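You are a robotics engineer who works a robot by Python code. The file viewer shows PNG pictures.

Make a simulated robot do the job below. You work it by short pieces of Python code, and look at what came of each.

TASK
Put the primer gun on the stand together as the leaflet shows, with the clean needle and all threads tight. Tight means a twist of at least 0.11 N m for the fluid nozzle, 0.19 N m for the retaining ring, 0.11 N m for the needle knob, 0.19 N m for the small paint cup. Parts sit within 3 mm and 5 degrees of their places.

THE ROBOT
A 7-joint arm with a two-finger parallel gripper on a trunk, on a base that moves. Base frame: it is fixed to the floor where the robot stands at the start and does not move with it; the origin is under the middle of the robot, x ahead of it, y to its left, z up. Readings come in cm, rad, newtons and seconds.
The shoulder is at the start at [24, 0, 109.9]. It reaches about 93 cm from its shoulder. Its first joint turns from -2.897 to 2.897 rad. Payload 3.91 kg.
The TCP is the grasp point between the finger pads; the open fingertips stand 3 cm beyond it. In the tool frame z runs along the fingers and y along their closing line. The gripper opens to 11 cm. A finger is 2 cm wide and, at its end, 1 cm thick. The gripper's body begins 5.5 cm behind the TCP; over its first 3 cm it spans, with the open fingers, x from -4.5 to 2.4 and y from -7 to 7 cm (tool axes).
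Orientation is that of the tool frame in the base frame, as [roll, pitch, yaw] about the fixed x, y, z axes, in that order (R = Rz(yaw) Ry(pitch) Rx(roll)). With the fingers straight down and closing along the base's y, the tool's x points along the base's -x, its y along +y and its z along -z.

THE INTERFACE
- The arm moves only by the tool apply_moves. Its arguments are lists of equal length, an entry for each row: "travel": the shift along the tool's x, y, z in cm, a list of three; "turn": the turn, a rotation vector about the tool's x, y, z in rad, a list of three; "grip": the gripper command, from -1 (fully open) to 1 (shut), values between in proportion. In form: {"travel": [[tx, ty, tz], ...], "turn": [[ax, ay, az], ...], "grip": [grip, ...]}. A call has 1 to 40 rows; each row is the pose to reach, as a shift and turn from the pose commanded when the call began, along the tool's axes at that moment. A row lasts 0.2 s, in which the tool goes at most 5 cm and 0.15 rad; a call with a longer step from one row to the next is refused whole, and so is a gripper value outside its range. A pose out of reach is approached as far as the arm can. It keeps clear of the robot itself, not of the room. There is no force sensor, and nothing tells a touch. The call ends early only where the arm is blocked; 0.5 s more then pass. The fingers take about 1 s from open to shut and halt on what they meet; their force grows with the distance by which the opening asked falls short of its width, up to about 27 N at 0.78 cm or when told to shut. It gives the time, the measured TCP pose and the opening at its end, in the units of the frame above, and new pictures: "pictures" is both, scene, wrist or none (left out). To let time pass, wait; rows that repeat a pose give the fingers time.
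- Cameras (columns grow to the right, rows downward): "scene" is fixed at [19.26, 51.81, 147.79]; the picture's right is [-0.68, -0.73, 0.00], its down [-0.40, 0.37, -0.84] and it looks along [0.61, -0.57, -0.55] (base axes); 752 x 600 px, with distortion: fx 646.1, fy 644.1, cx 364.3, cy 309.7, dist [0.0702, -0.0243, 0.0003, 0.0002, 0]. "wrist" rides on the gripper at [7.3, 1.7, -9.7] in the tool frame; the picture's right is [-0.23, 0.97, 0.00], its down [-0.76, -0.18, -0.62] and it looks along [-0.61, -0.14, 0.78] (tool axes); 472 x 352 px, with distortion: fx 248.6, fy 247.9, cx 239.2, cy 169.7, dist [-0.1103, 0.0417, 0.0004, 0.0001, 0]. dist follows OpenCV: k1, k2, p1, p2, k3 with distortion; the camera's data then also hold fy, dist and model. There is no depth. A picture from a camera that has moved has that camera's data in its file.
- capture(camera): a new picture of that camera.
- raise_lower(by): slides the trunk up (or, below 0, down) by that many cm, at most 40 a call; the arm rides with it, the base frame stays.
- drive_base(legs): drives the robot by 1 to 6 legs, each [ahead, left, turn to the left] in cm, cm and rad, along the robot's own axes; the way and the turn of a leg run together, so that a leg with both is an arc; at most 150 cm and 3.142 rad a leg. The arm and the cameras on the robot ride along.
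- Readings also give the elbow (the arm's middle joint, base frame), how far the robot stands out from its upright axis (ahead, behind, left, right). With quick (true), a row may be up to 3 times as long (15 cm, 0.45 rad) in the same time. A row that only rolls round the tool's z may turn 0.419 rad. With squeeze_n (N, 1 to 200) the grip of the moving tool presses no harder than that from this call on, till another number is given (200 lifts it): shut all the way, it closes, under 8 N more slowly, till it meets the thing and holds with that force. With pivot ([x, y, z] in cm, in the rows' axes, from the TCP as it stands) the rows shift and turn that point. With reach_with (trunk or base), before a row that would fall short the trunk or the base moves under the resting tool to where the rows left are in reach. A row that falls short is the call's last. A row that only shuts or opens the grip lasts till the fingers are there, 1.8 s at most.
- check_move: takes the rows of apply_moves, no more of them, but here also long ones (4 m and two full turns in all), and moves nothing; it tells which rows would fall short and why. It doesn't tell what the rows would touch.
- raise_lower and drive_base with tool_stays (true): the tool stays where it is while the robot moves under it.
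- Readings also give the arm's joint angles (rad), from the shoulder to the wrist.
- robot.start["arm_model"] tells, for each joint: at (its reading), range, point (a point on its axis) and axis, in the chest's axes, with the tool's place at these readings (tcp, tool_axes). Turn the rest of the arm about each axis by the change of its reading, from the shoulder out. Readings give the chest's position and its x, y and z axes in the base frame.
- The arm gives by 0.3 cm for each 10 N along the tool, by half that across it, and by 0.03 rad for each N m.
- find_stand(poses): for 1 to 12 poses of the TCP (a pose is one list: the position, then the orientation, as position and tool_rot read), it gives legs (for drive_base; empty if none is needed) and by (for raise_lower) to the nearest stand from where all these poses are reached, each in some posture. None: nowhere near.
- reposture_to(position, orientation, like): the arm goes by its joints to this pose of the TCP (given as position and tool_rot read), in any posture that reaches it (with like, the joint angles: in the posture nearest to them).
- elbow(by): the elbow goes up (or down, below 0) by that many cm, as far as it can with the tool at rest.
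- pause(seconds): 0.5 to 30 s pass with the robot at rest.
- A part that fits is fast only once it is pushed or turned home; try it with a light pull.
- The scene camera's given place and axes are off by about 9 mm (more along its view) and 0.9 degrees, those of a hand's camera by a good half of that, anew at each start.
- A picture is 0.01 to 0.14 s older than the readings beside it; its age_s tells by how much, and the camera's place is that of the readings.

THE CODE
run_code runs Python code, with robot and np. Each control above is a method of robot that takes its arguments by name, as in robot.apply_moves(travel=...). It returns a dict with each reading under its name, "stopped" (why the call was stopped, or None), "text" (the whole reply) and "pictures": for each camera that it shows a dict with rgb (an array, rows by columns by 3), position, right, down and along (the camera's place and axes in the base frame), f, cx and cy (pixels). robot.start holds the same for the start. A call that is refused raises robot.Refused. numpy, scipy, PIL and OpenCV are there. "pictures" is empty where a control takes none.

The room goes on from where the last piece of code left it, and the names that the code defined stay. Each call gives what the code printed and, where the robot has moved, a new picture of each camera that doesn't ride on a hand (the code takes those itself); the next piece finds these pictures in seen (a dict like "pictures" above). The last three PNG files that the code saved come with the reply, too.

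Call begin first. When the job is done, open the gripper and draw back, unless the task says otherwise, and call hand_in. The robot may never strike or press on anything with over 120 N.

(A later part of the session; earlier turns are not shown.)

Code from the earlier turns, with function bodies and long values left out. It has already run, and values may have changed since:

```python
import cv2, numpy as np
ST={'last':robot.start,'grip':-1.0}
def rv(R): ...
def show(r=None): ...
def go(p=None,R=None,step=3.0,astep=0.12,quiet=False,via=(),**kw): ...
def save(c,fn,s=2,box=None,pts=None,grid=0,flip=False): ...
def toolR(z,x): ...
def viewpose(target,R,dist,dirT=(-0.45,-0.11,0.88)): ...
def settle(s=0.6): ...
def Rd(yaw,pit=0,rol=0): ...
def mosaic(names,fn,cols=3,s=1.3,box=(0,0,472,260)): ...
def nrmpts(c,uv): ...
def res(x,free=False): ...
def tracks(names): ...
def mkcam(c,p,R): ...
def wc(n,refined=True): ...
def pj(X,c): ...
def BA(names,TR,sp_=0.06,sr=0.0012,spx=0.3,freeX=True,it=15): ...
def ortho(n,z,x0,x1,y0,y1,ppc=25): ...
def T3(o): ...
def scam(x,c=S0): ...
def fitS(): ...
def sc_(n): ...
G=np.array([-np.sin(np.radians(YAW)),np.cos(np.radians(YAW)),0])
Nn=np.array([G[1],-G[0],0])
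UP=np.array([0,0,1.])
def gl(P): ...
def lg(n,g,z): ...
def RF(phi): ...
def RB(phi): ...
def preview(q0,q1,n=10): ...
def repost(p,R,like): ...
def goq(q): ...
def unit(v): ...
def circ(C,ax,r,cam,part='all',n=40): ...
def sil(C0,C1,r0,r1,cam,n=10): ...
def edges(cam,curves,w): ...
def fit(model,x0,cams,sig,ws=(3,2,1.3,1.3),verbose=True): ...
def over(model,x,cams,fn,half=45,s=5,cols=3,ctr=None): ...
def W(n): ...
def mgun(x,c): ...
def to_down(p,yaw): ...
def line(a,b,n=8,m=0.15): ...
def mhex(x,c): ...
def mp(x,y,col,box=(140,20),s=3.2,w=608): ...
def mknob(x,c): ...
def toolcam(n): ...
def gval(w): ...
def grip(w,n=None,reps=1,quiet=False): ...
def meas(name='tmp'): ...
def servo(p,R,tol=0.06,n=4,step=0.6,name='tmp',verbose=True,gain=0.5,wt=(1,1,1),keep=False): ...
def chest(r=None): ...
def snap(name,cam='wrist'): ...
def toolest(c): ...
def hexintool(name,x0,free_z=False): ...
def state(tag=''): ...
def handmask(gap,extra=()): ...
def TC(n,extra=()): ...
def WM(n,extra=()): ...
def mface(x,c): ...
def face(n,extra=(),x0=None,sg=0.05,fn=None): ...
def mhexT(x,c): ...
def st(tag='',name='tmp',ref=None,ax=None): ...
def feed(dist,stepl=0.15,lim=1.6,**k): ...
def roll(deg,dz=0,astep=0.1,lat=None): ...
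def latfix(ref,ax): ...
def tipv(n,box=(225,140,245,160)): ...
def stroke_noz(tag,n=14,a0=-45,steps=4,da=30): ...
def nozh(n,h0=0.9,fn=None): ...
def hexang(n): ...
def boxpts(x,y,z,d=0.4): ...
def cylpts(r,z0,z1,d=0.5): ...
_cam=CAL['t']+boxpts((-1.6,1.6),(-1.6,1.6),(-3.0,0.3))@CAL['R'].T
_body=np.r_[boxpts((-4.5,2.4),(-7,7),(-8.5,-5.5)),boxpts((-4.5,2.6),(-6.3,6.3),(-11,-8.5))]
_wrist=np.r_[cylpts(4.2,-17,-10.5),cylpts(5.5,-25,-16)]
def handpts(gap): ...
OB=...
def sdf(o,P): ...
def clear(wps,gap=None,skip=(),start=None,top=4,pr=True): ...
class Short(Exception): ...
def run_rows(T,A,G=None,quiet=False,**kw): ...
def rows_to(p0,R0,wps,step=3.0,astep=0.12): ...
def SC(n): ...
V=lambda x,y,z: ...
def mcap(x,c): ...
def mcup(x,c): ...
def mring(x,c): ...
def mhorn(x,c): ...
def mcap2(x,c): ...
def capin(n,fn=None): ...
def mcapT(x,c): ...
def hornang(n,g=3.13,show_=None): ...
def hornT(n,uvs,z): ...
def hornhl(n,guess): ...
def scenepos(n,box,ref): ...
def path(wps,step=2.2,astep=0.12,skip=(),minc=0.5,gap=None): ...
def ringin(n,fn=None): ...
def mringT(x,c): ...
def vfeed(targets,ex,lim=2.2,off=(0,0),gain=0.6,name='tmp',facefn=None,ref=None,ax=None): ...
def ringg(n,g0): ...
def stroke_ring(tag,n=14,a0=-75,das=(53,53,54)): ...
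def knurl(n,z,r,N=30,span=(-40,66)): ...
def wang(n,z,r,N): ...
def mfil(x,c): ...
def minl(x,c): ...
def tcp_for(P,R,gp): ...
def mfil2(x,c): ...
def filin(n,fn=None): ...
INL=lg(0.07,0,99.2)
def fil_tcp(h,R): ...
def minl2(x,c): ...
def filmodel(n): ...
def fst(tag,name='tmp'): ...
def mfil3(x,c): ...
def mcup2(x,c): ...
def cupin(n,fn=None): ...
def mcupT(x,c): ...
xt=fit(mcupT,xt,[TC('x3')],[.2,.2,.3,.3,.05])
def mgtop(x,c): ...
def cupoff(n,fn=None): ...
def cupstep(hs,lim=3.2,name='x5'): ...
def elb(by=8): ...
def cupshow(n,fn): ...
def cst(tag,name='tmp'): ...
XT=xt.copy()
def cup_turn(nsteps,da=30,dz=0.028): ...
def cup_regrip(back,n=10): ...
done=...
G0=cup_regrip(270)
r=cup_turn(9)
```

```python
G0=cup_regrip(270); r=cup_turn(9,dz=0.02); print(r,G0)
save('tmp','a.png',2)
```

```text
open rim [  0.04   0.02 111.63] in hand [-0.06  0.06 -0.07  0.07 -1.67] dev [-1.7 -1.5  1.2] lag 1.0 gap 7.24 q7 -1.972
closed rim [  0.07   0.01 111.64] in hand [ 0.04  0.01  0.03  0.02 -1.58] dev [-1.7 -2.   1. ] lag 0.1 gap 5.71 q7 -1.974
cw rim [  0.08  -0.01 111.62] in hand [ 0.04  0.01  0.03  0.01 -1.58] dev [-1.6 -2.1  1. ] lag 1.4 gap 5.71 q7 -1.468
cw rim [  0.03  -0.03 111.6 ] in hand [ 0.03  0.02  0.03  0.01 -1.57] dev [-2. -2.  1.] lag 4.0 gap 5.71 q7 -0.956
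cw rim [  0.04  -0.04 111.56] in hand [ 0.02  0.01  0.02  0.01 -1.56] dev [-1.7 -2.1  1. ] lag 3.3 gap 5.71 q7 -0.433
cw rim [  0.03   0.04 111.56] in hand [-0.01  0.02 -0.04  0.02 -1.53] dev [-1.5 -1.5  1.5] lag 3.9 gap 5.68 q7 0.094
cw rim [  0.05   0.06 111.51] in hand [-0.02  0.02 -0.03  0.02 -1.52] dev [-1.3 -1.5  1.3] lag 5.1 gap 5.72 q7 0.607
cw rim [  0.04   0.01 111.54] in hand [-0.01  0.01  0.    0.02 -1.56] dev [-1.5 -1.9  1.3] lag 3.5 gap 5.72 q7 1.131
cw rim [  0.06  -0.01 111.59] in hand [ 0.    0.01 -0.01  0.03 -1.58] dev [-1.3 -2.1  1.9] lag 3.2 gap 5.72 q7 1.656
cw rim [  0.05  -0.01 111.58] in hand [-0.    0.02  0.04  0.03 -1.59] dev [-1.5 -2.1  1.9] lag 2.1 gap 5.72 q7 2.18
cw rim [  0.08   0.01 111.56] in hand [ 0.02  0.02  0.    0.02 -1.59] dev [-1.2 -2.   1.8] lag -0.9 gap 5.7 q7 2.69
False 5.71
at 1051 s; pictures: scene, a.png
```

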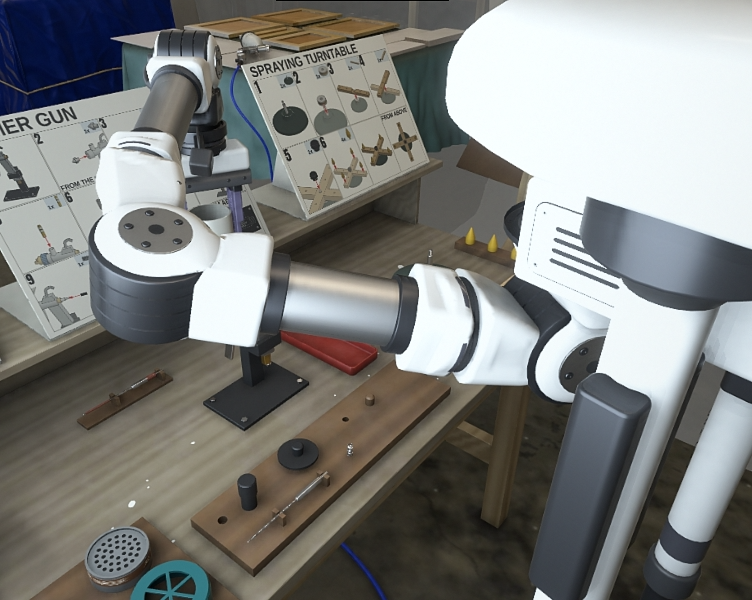

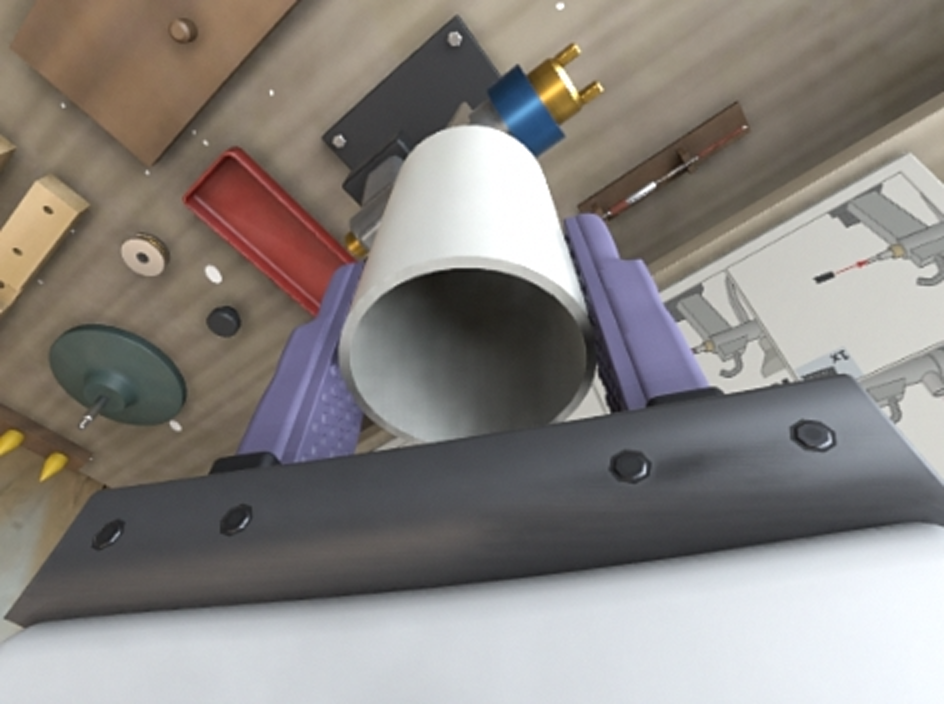

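```python
G0=cup_regrip(270); r=cup_turn(6,da=20,dz=0.008); print(r,G0)
save('tmp','a.png',2)
```

```text
open rim [  0.08   0.01 111.51] in hand [ 0.01  0.01  0.02  0.   -1.63] dev [-1.4 -1.8  1. ] lag 0.8 gap 7.19 q7 -1.936
closed rim [  0.09   0.07 111.48] in hand [-0.07  0.02 -0.07  0.01 -1.54] dev [-1.1 -0.4  0.7] lag -0.5 gap 5.65 q7 -1.934
cw rim [  0.06   0.02 111.43] in hand [-0.08  0.02 -0.08  0.01 -1.52] dev [-1.1 -1.   0.5] lag 4.8 gap 5.65 q7 -1.593
cw rim [  0.11  -0.01 111.43] in hand [-0.09  0.02 -0.09  0.   -1.52] dev [-0.2 -1.5  0.5] lag 2.8 gap 5.66 q7 -1.255
cw rim [  0.08  -0.04 111.45] in hand [-0.1   0.02 -0.11 -0.   -1.53] dev [-0.3 -2.1  0.7] lag -8.8 gap 5.57 q7 -0.929
True 5.65
at 1071 s; pictures: scene, a.png
```

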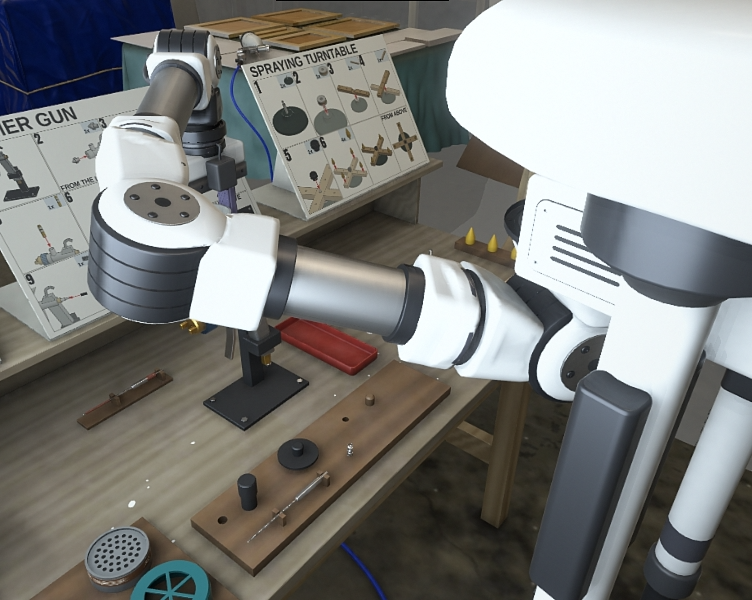

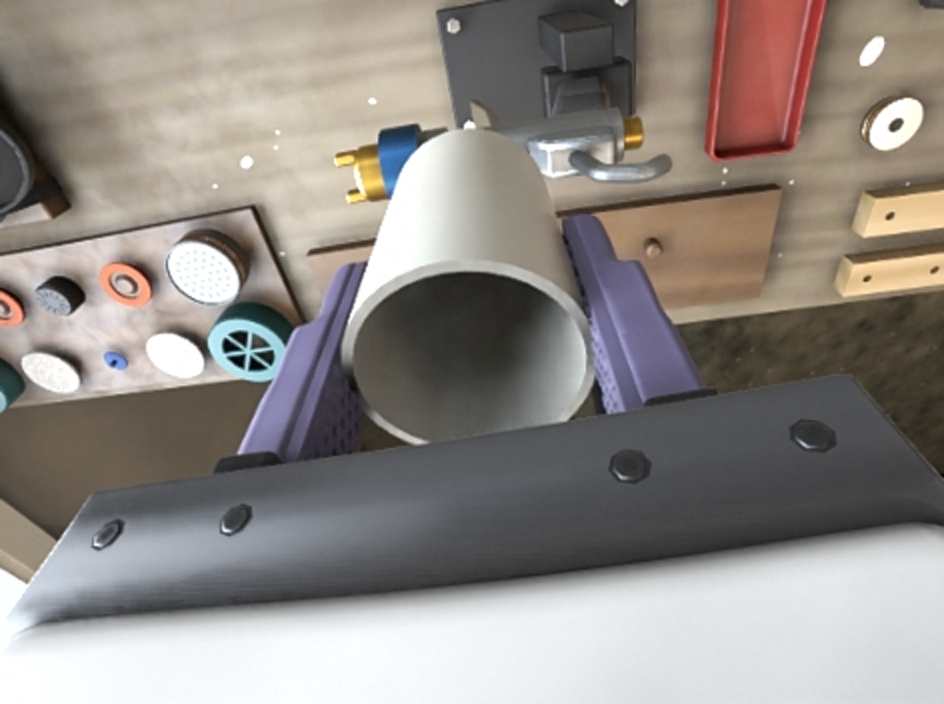

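```python
cst('hold')
grip(0,n=12,quiet=True); cst('12N')
roll(1.5,astep=0.02); cst('+1.5')
roll(1.5,astep=0.02); cst('+3')
print(ST['last']['tool_rot'],ST['last']['joint angles'])
grip(7.2,quiet=True); cst('open'); print(ST['last']['tool_rot'],ST['last']['joint angles'])
```

```text
hold rim [  0.07  -0.05 111.44] in hand [-0.1   0.02 -0.12  0.   -1.52] dev [-0.3 -2.1  0.7] lag -8.8 gap 5.57 q7 -0.929
12N rim [  0.09  -0.05 111.43] in hand [-0.1   0.02 -0.12  0.   -1.53] dev [-0.2 -2.1  0.6] lag -8.7 gap 5.59 q7 -0.929
+1.5 rim [  0.1   -0.03 111.48] in hand [-0.1   0.02 -0.11  0.   -1.54] dev [-0.1 -1.9  0.9] lag -6.3 gap 5.59 q7 -0.901
+3 rim [  0.1    0.05 111.46] in hand [-0.1   0.02 -0.11  0.   -1.52] dev [-0.1 -1.2  0.9] lag -12.5 gap 5.59 q7 -0.881
[-3.141, -0.002, 0.168] [-1.07, 1.838, 1.368, 1.73, 1.274, 1.719, -0.881]
open rim [  0.13   0.07 111.5 ] in hand [-0.03  0.11 -0.05  0.09 -1.54] dev [-0.5 -0.1  1.1] lag 3.7 gap 7.18 q7 -0.864
[3.141, -0.002, 0.151] [-1.072, 1.836, 1.367, 1.731, 1.276, 1.721, -0.864]
at 1076 s; pictures: scene
```

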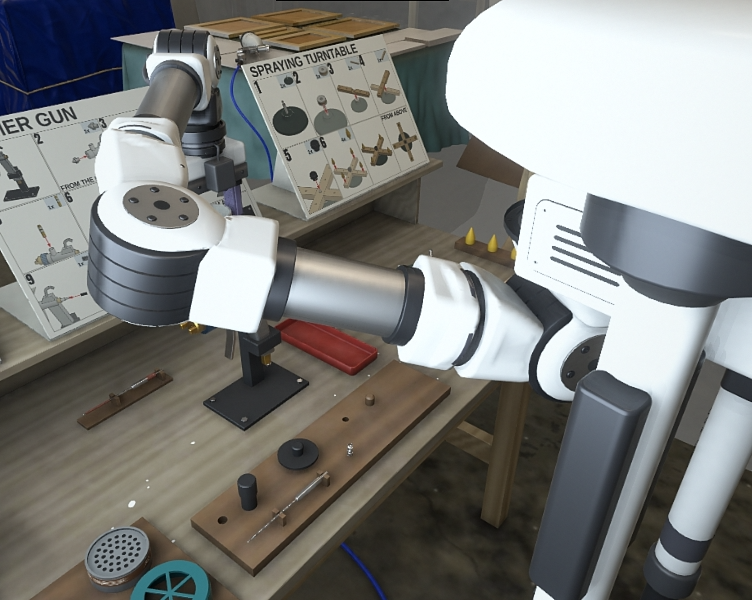

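```python
go(ST['cp']+[0,0,3],step=1.0,quiet=True); settle(0.5); cst('up3',name='cupr1')
go(ST['cp']+[0,0,4],step=1.5,quiet=True); settle(0.5); snap('cupr2')
show()
mosaic(['cupr1','cupr2'],'a.png',2,2)
```

```text
up3 rim [  0.19   0.2  114.2 ] in hand [-0.03 -0.01 -0.05  0.23 -1.37] dev [ 0.1 -0.  -0.1] lag 5.4 gap 7.18 q7 -0.85
t 1078.8 pos [ 89.85  12.89 116.88] err(mm) [-1.3 -3.2  0.3] rerr(tool,mrad) [-0.6  2.   6.1] gap 7.18 q [-1.04, 1.918, 1.278, 1.625, 1.197, 1.824, -0.836] stop None
at 1079 s; pictures: scene, a.png
```

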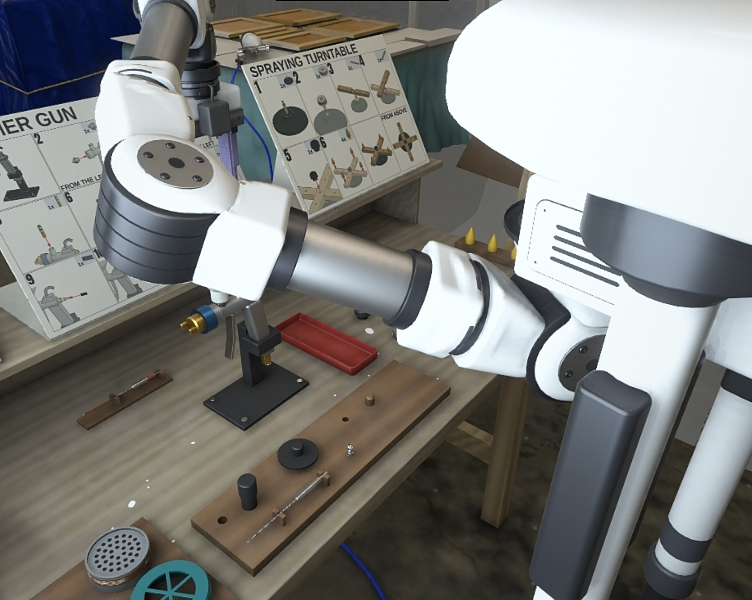

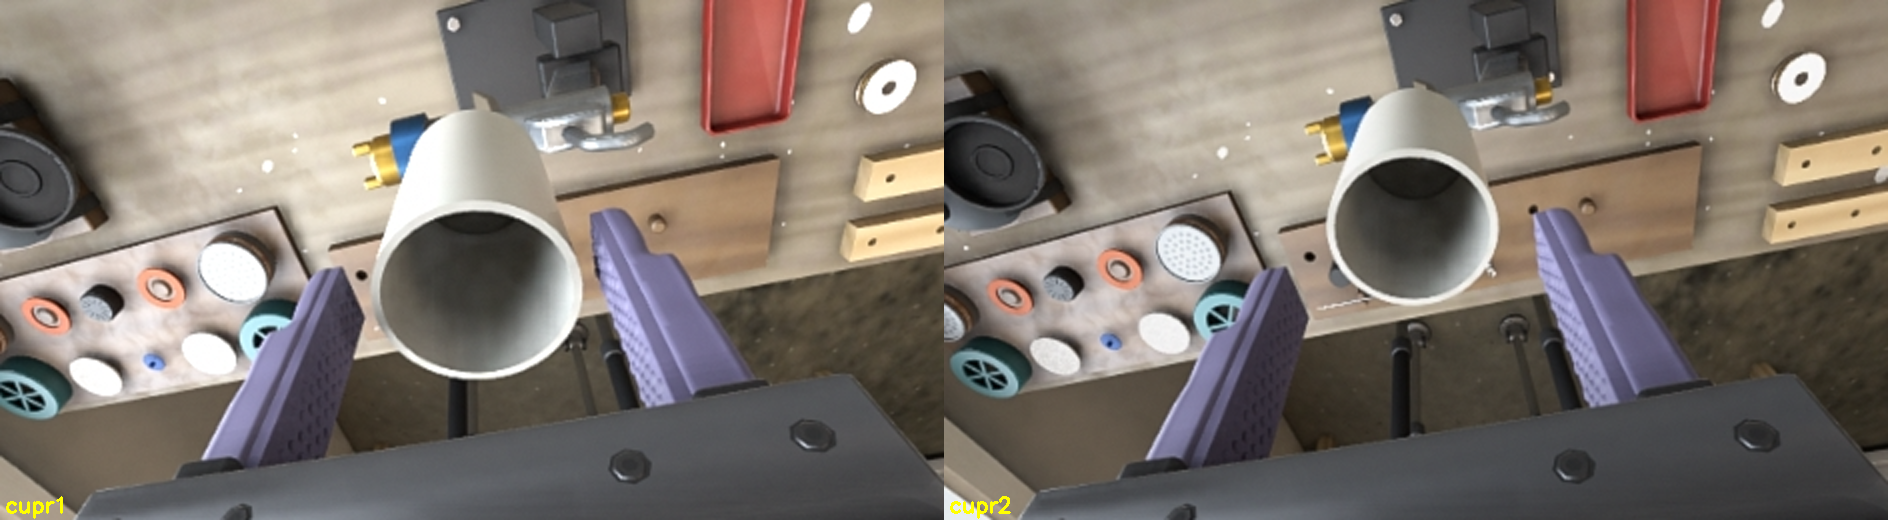

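```python
def mrim(x,c):
    t=lg(x[0],x[1],x[2]); return [circ(t,UP,2.644,c,n=60),circ(t,UP,2.902,c,'far',n=60)]
cams=[WM('cupr1'),WM('cupr2')]
xr=fit(mrim,[0.1,0.03,111.47],cams,[.3,.3,.3]); over(mrim,xr,cams,'a.png',75,5)
for c in cams: fit(mrim,xr,[c],[.3,.3,.3])
LID=V(73.82,12.38,78.3)
OB.pop('filter',None)
path([(V(74.5,11.0,118),Rd(140)),(V(73.8,11.0,105),Rd(98.4)),(V(73.8,12.0,89),Rd(98.4))],step=2.5)
settle(0.7); snap('lid1'); save('lid1','b.png',2)
```

```text
fit [  0.055  -0.008 111.395] sd [0.008 0.004 0.012] med 0.2 180
fit [  0.058   0.006 111.392] sd [0.01  0.005 0.015] med 0.1 89
fit [  0.052  -0.026 111.403] sd [0.012 0.006 0.023] med 0.1 90
clearance [('fing-cup', 2.03), ('fing-lid', 5.85), ('body-cup', 5.99), ('fing-needle', 6.4)]
at [73.66, 11.91, 88.95] q [-1.389, 1.55, 1.695, 2.377, 1.681, 1.508, 0.435] elbow [51.36, 39.71, 112.68]
at 1085 s; pictures: scene, a.png, b.png
```

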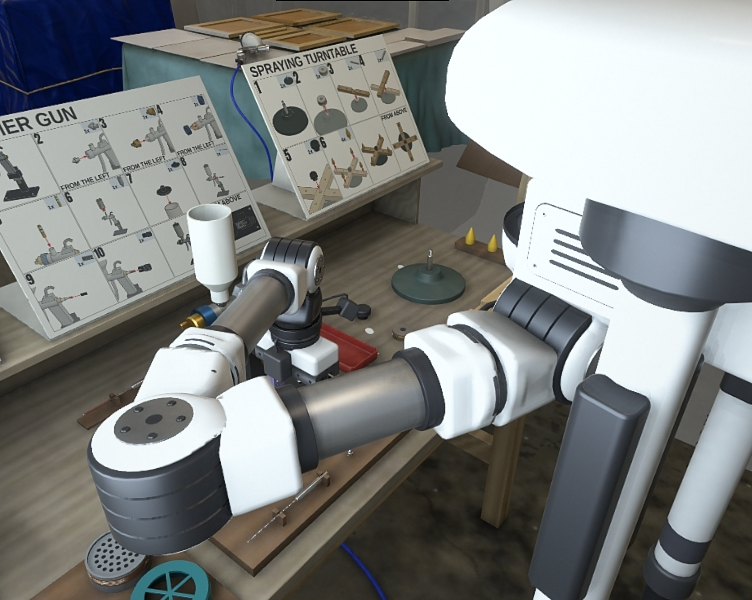

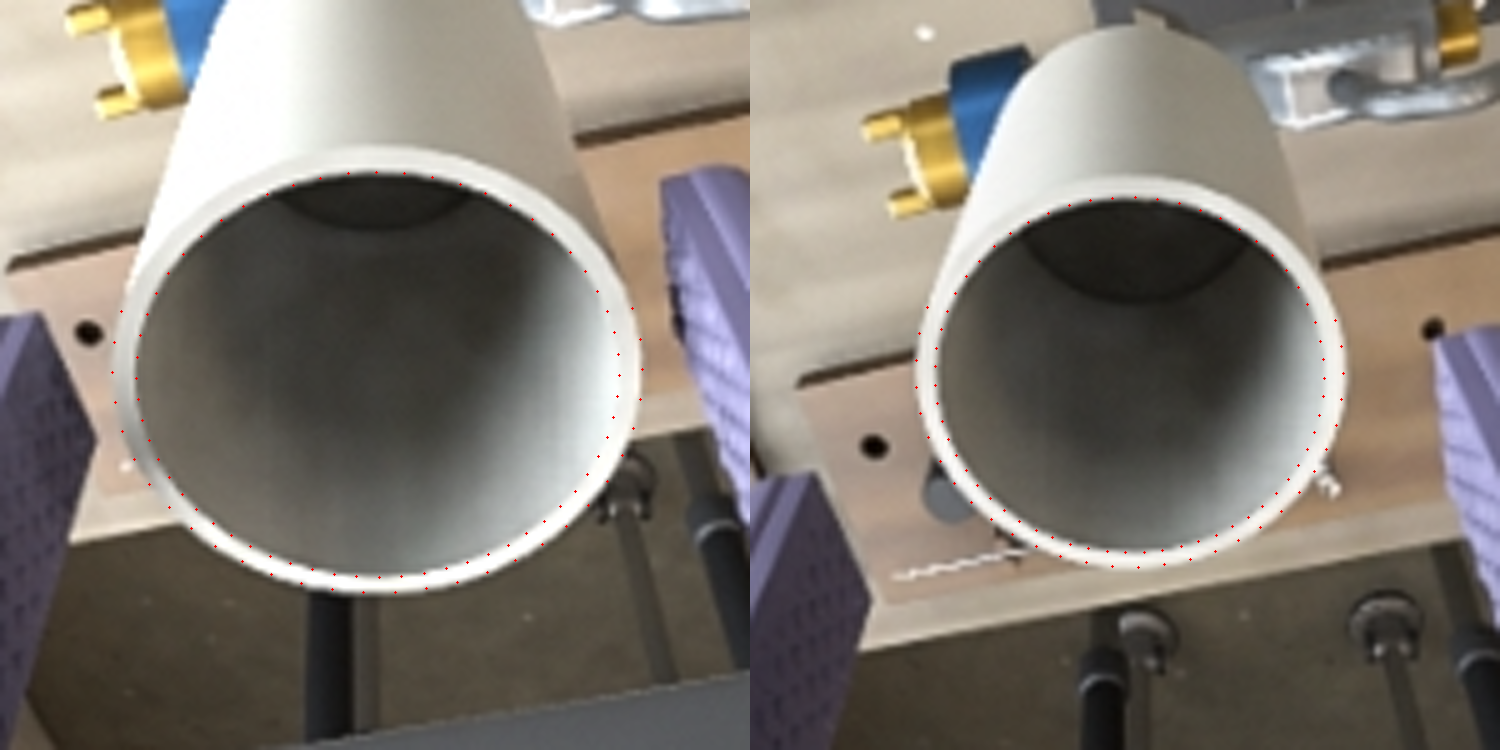

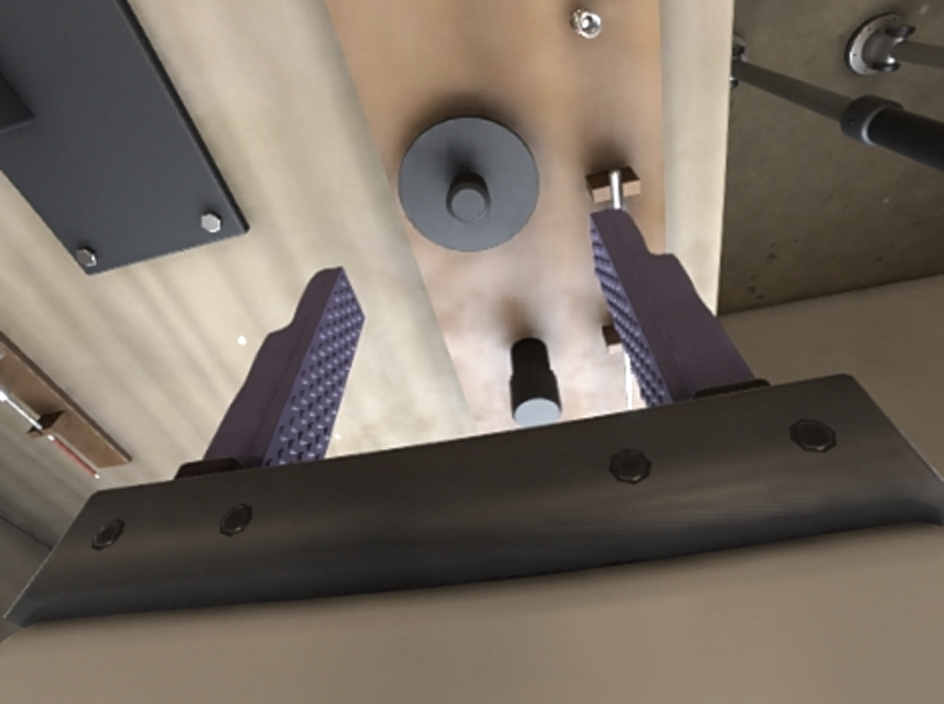

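```python
RIM=lg(0.055,-0.01,111.40)
grip(5.0,n=14,quiet=True)
path([(V(73.8,12.6,85),Rd(98.4))]); settle(0.7); snap('lid2')
path([(V(73.3,12.4,86),Rd(50)),(V(72.5,12.2,85.5),Rd(8.4))]); settle(0.7); snap('lid3')
path([(V(71.0,12.0,85.5),Rd(8.4,-22))]); settle(0.7); snap('lid4')
mosaic(['lid1','lid2','lid3','lid4'],'a.png',2,2)
```

```text
clearance [('fing-lid', 1.8), ('fing-needle', 2.7), ('fing-board', 4.42), ('fing-spring', 4.84)]
at [73.71, 12.29, 85.08] q [-1.395, 1.51, 1.803, 2.351, 1.782, 1.457, 0.45] elbow [50.86, 39.42, 110.58]
clearance [('fing-lid', 1.97), ('fing-needle', 2.81), ('fing-spring', 4.07), ('fing-board', 4.59)]
at [72.42, 12.02, 85.48] q [-1.389, 1.618, 1.859, 2.389, 1.756, 1.339, 1.986] elbow [50.87, 39.86, 115.1]
clearance [('wrist-cup', 1.54), ('fing-lid', 2.18), ('fing-needle', 3.21), ('fing-spring', 3.33)]
at [70.99, 11.92, 85.62] q [-1.276, 1.606, 1.868, 2.187, 1.386, 1.506, 2.128] elbow [54.63, 38.4, 114.27]
at 1095 s; pictures: scene, a.png
```

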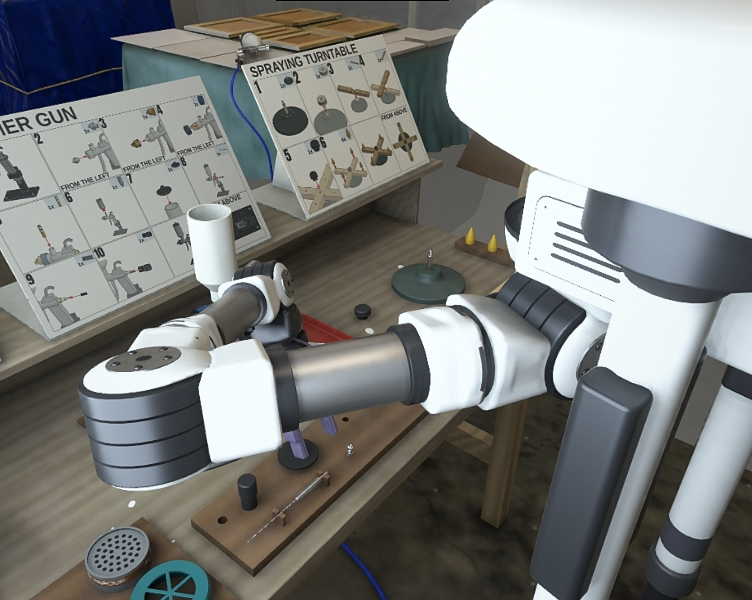

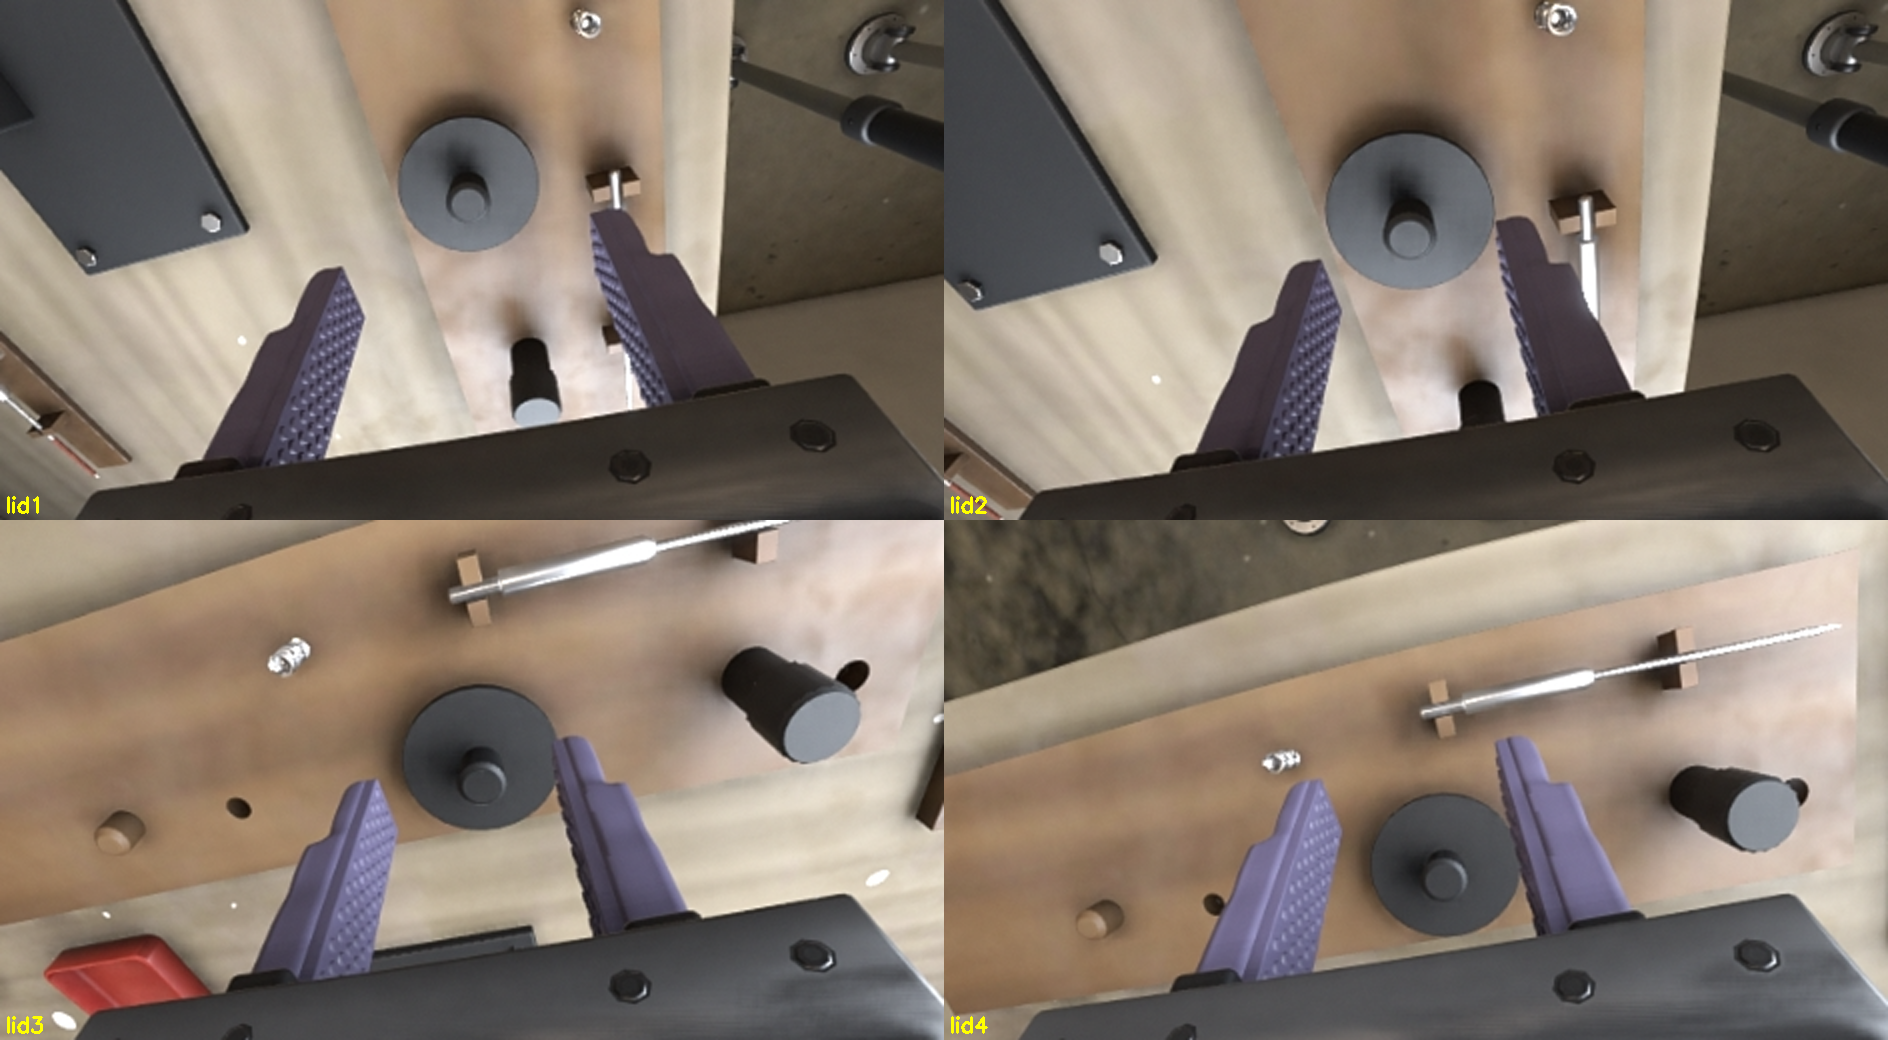

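```python
path([(V(72.5,12.2,85.5),Rd(8.4))]); settle(0.5)
def mlid(x,c):
    C=V(x[0],x[1],x[2]); T=V(x[0],x[1],x[4])
    return [circ(C,UP,x[3],c,'far',n=60),circ(C-[0,0,x[6]],UP,x[3],c,'near',n=50),circ(T-[0,0,0.15],UP,x[5],c,'far',n=30)]+sil(C+[0,0,0.4],T-[0,0,0.3],x[5],x[5],c,6)
cams=[WM(n) for n in ['lid1','lid2','lid3','lid4']]
xl=fit(mlid,[73.82,12.38,78.5,2.85,80.1,0.72,0.25],cams,[.3,.3,.5,.2,.5,.2,.15],ws=(4,3,2,1.3,1.3)); over(mlid,xl,cams,'a.png',50,7,cols=2)
print(_wrist.min(0),_wrist.max(0),_body.min(0),_body.max(0),_cam.min(0),_cam.max(0))
```

```text
clearance [('fing-lid', 2.18), ('fing-needle', 3.33), ('fing-spring', 3.4), ('wrist-cup', 3.83)]
at [72.64, 12.0, 85.66] q [-1.382, 1.637, 1.861, 2.386, 1.738, 1.325, 1.986] elbow [51.28, 39.63, 115.29]
fit [73.832 12.42  78.5    2.989 80.31   0.659  0.229] sd [0.005 0.005 0.022 0.008 0.027 0.006 0.057] med 0.29 300
[ -5.5    -5.494 -25.   ] [  5.5     5.494 -10.5  ] [ -4.5  -7.  -11. ] [ 2.6  7.  -5.5] [  5.457  -0.02  -13.309] [10.614  4.114 -8.714]
at 1097 s; pictures: scene, a.png
```

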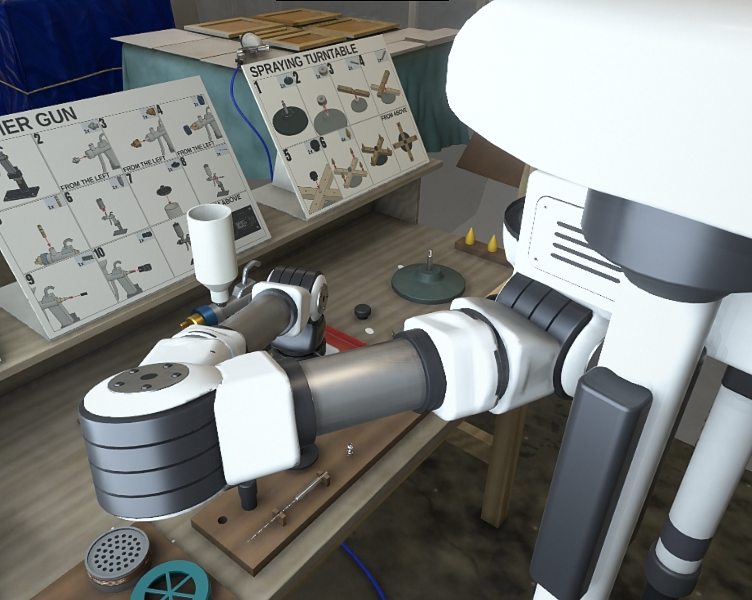

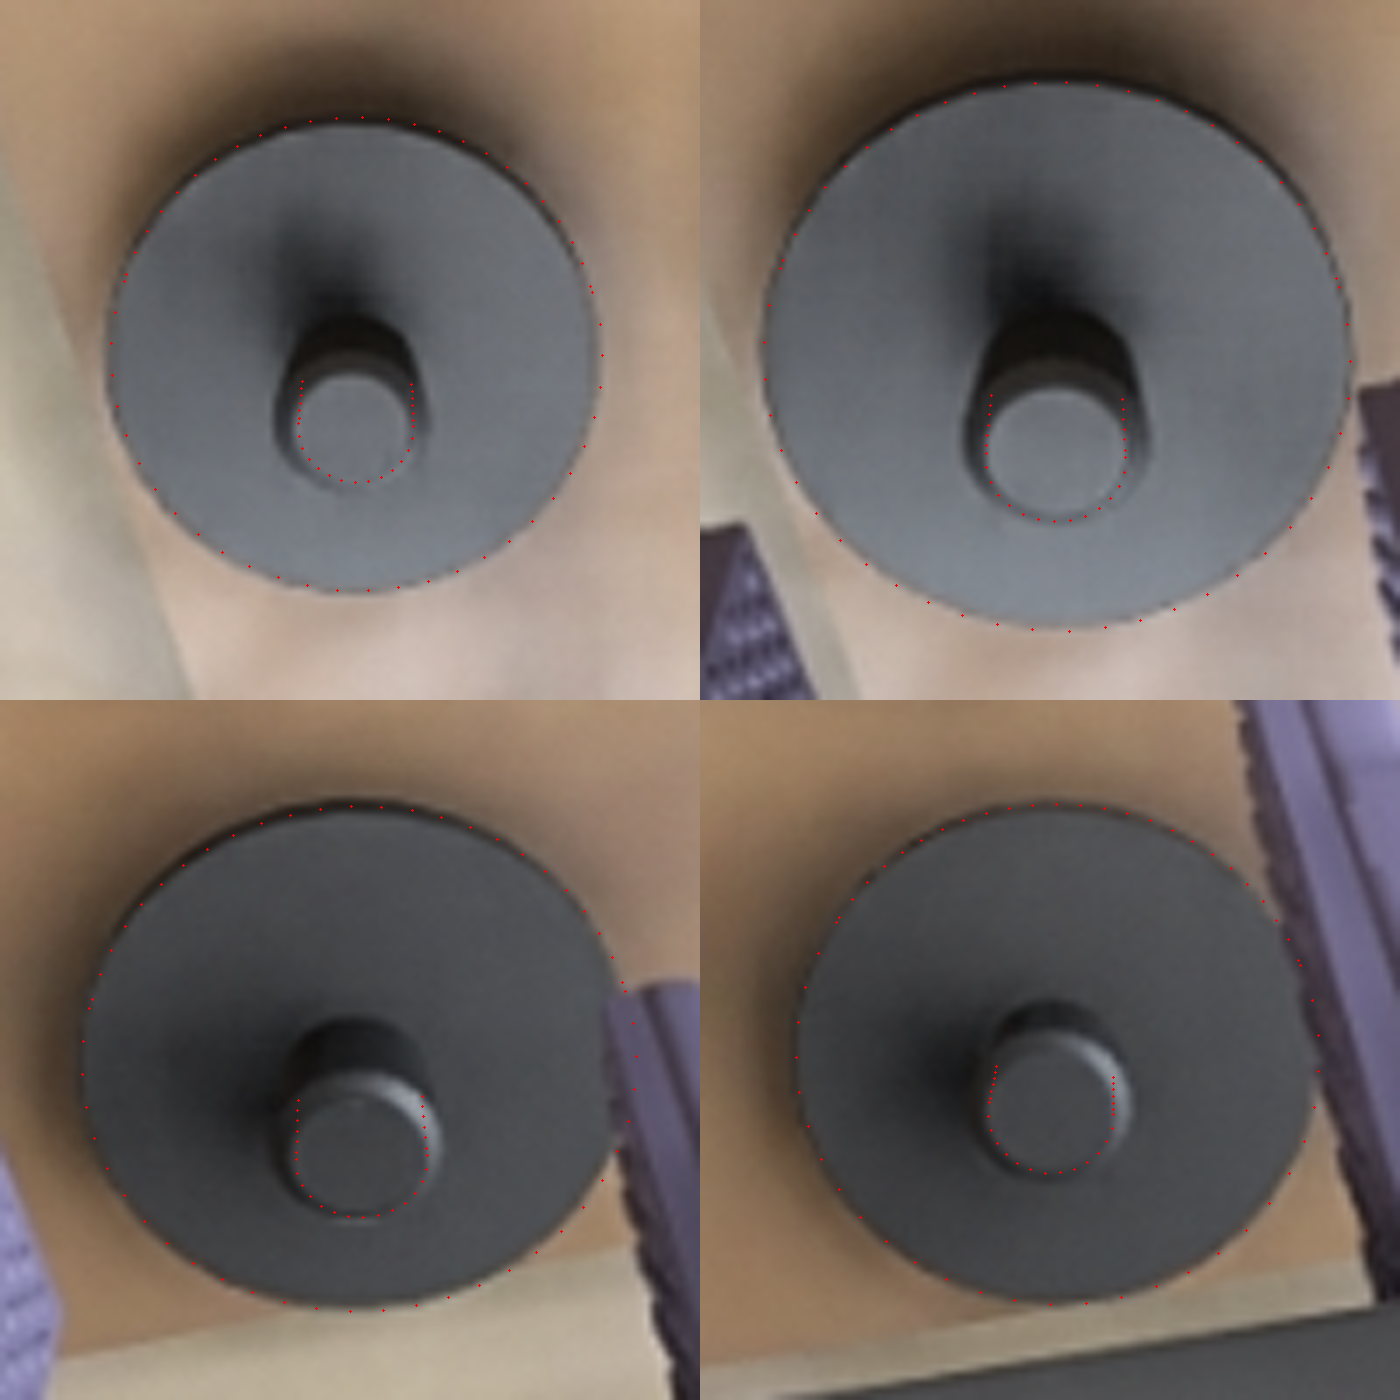

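```python
def mlid(x,c):
    C=V(x[0],x[1],x[2]); T=V(x[0],x[1],x[4])
    return [circ(C,UP,x[3],c,'far',n=60),circ(C,UP,x[3],c,'near',n=50),circ(T,UP,x[5],c,'near',n=30),circ(C,UP,x[6],c,'near',n=24)]+sil(C+[0,0,0.4],T-[0,0,0.4],x[6],x[6],c,6)
xl=fit(mlid,[73.83,12.42,78.5,2.99,80.2,0.68,0.88],cams,[.3,.3,.5,.2,.5,.2,.15],ws=(2,1.5,1.3,1.3)); over(mlid,xl,cams,'a.png',50,6,cols=2)
LID=V(xl[0],xl[1],xl[2])
grip(3.6,n=14,quiet=True)
path([(V(LID[0],LID[1],84.0),Rd(8.4))],skip=('lid',)); settle(0.7)
def lidrel(name):
    c=snap(name); p,R=toolest(c); x=fit(mlid,xl,[WM(name)],[.3,.3,.01,.01,.01,.01,.01],verbose=False); d=R.T@(V(x[0],x[1],x[2])-p); print(name,'lid in tool',d.round(2),'tcp',p.round(2)); return d
d=lidrel('lid5'); save('lid5','b.png',2)
```

```text
fit [73.838 12.411 78.464  3.01  80.052  0.673  0.814] sd [0.005 0.005 0.014 0.004 0.039 0.011 0.006] med 0.29 346
clearance [('fing-board', 3.42), ('fing-needle', 3.82), ('fing-spring', 4.5), ('fing-table', 5.0)]
at [73.93, 12.38, 84.24] q [-1.356, 1.6, 1.894, 2.33, 1.778, 1.319, 2.002] elbow [52.1, 39.3, 114.55]
lid5 lid in tool [ 0.08 -0.02  5.75] tcp [73.94 12.32 84.22]
at 1100 s; pictures: scene, a.png, b.png
```

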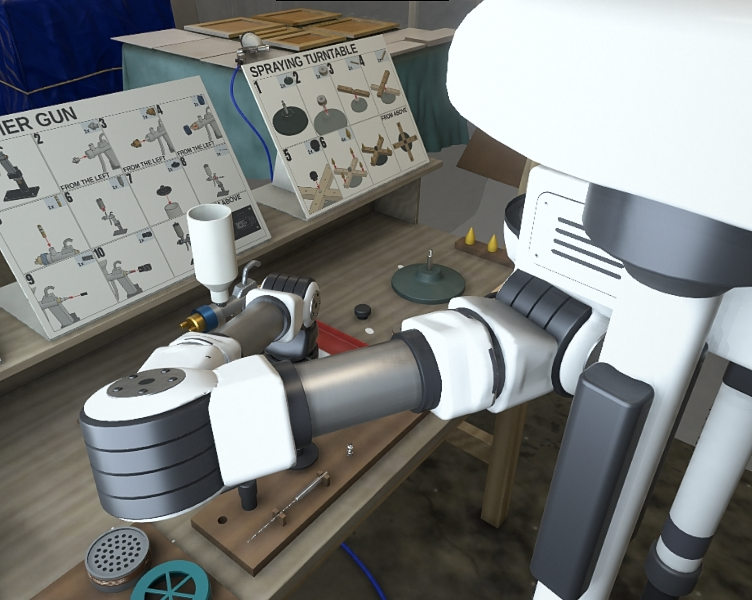

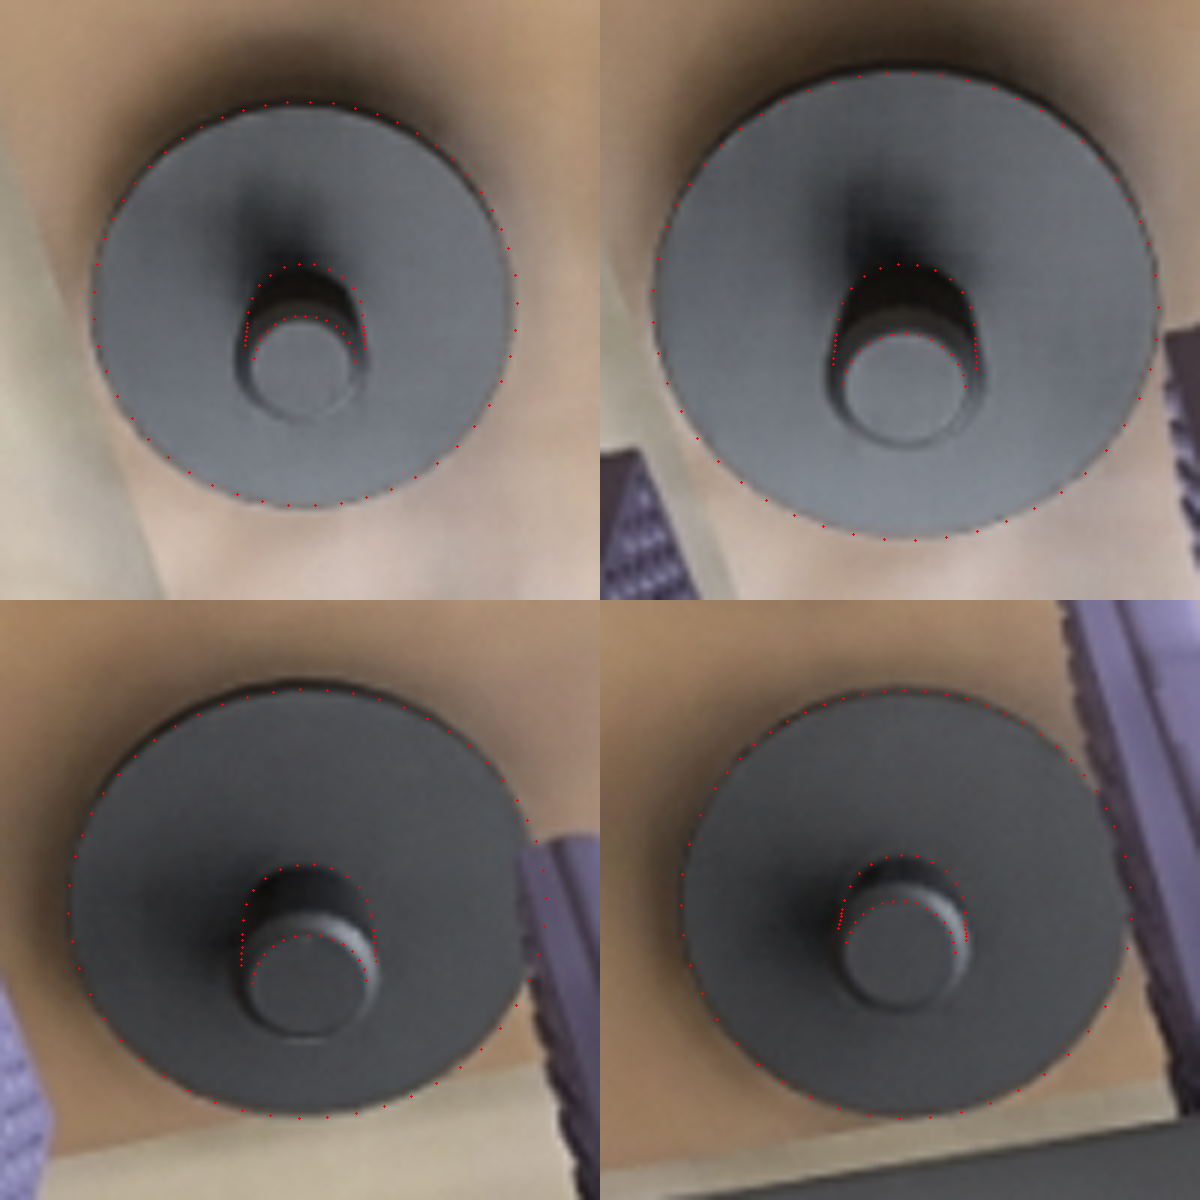

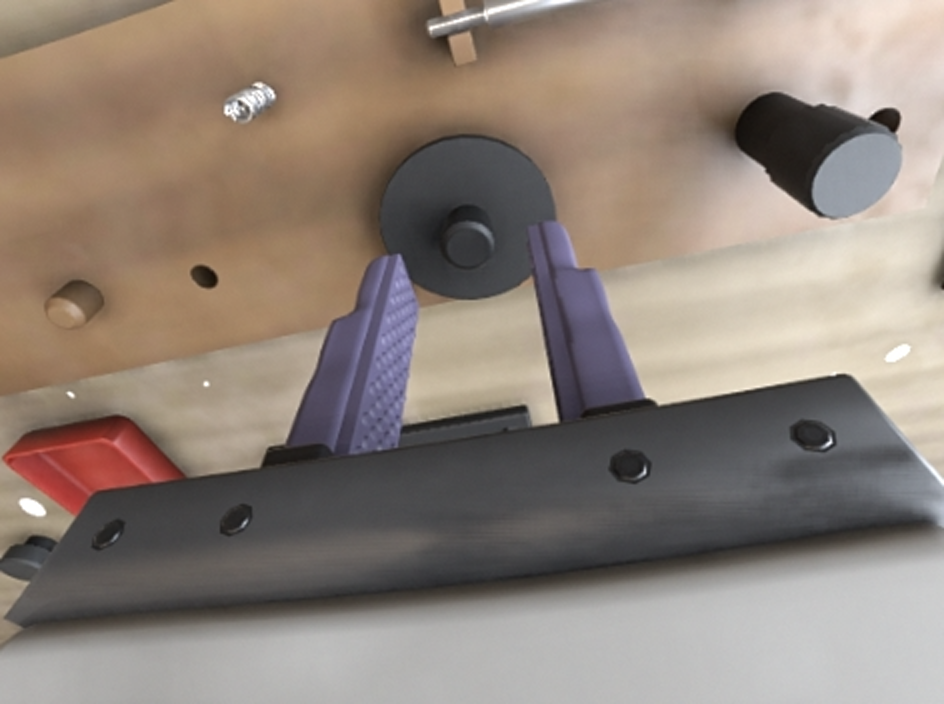

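```python
go(ST['cp']+ST['cR']@V(0.05,-0.01,2.0),step=0.5,quiet=True); settle(0.6); d=lidrel('lid6')
go(ST['cp']+ST['cR']@V(d[0]*0.6,d[1]*0.6,(d[2]-3.17)),step=0.2,quiet=True); settle(0.6); d=lidrel('lid7')
grip(0,n=16,quiet=True); d=lidrel('lid8'); print(ST['last']['finger_gap'])
go(ST['cp']+[0,0,1.5],step=0.2,quiet=True); settle(0.5); state('lift'); snap('lid9')
mosaic(['lid7','lid8','lid9'],'a.png',3,3,(130,30,340,220))
```

```text
lid6 lid in tool [-0.16  0.03  3.53] tcp [73.74 12.28 81.99]
lid7 lid in tool [0.05 0.02 3.24] tcp [73.86 12.39 81.71]
lid8 lid in tool [0.11 0.01 3.28] tcp [73.95 12.39 81.75]
1.65
lift p [73.91 12.22 83.16] p-cmd(tool,mm) [ 0.  -2.1 -0.2] fk-cmd [ 0.  -2.2 -0.3] rot(mrad) [-5.4 -3.1  2.9] gap 1.65 chest z 114.47
at 1107 s; pictures: scene, a.png
```

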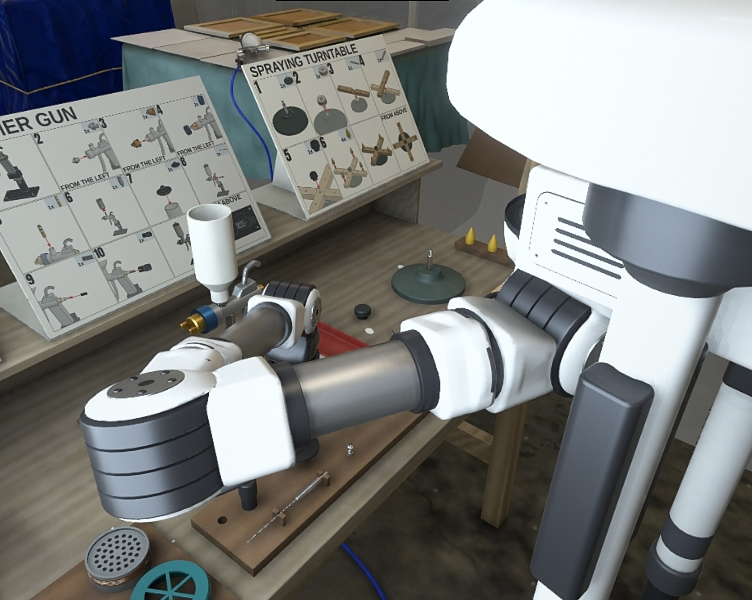

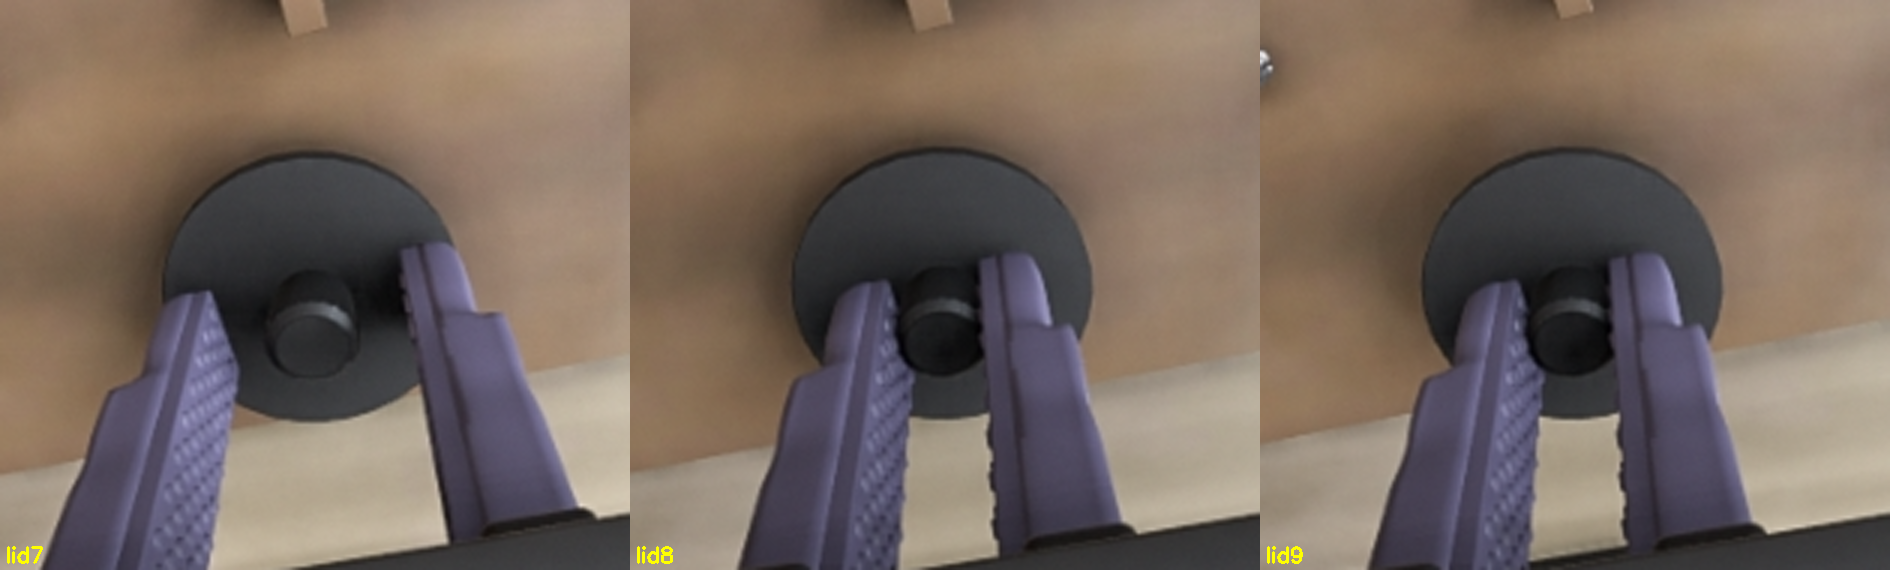

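```python
OB.pop('lid',None)
path([(V(73.9,12.4,100),Rd(8.4)),(V(74.5,12.4,119.5),Rd(8.4))],step=2.5)
tp=RIM+V(0,0,4.16+2.5)-Rd(8.4)@V(0.11,0.01,0)
path([(V(tp[0],tp[1],119.5),Rd(8.4)),(tp,Rd(8.4))],step=2.0); settle(0.8)
state('above'); snap('lid10')
def mlidT(x,c):
    C=V(x[0],x[1],x[2]); ax=unit(V(x[3],x[4],-1)); T=C+ax*1.59
    return [circ(C,ax,3.01,c,'far',n=60),circ(C,ax,3.01,c,'near',n=50),circ(T,ax,0.673,c,'near',n=30)]
XL=fit(mlidT,[0.11,0.01,3.28,0,0],[TC('lid10')],[.2,.2,.2,.03,.03])
over(mlidT,XL,[TC('lid10')],'a.png',70,6); save('lid10','b.png',2)
```

```text
clearance [('fing-board', 3.97), ('fing-needle', 4.34), ('fing-spring', 5.52), ('fing-table', 5.55)]
at [74.28, 12.02, 119.49] q [-1.401, 1.974, 1.028, 2.079, 0.946, 1.799, 2.135] elbow [49.93, 36.7, 129.96]
clearance [('fing-cup', 3.06), ('body-cup', 11.56), ('fing-hook', 12.25), ('fing-gun', 15.76)]
at [89.94, 12.8, 118.05] q [-1.044, 1.97, 1.307, 1.607, 1.155, 1.801, 2.334] elbow [60.81, 31.81, 128.83]
above p [ 90.    12.84 118.15] p-cmd(tool,mm) [-0.1 -1.5 -0.9] fk-cmd [-0.1 -1.2 -1. ] rot(mrad) [-5.3 -2.3  2.5] gap 1.65 chest z 114.28
fit [ 0.145 -0.01   3.261  0.005  0.004] sd [0.017 0.009 0.031 0.007 0.009] med 0.25 46
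at 1115 s; pictures: scene, a.png, b.png
```

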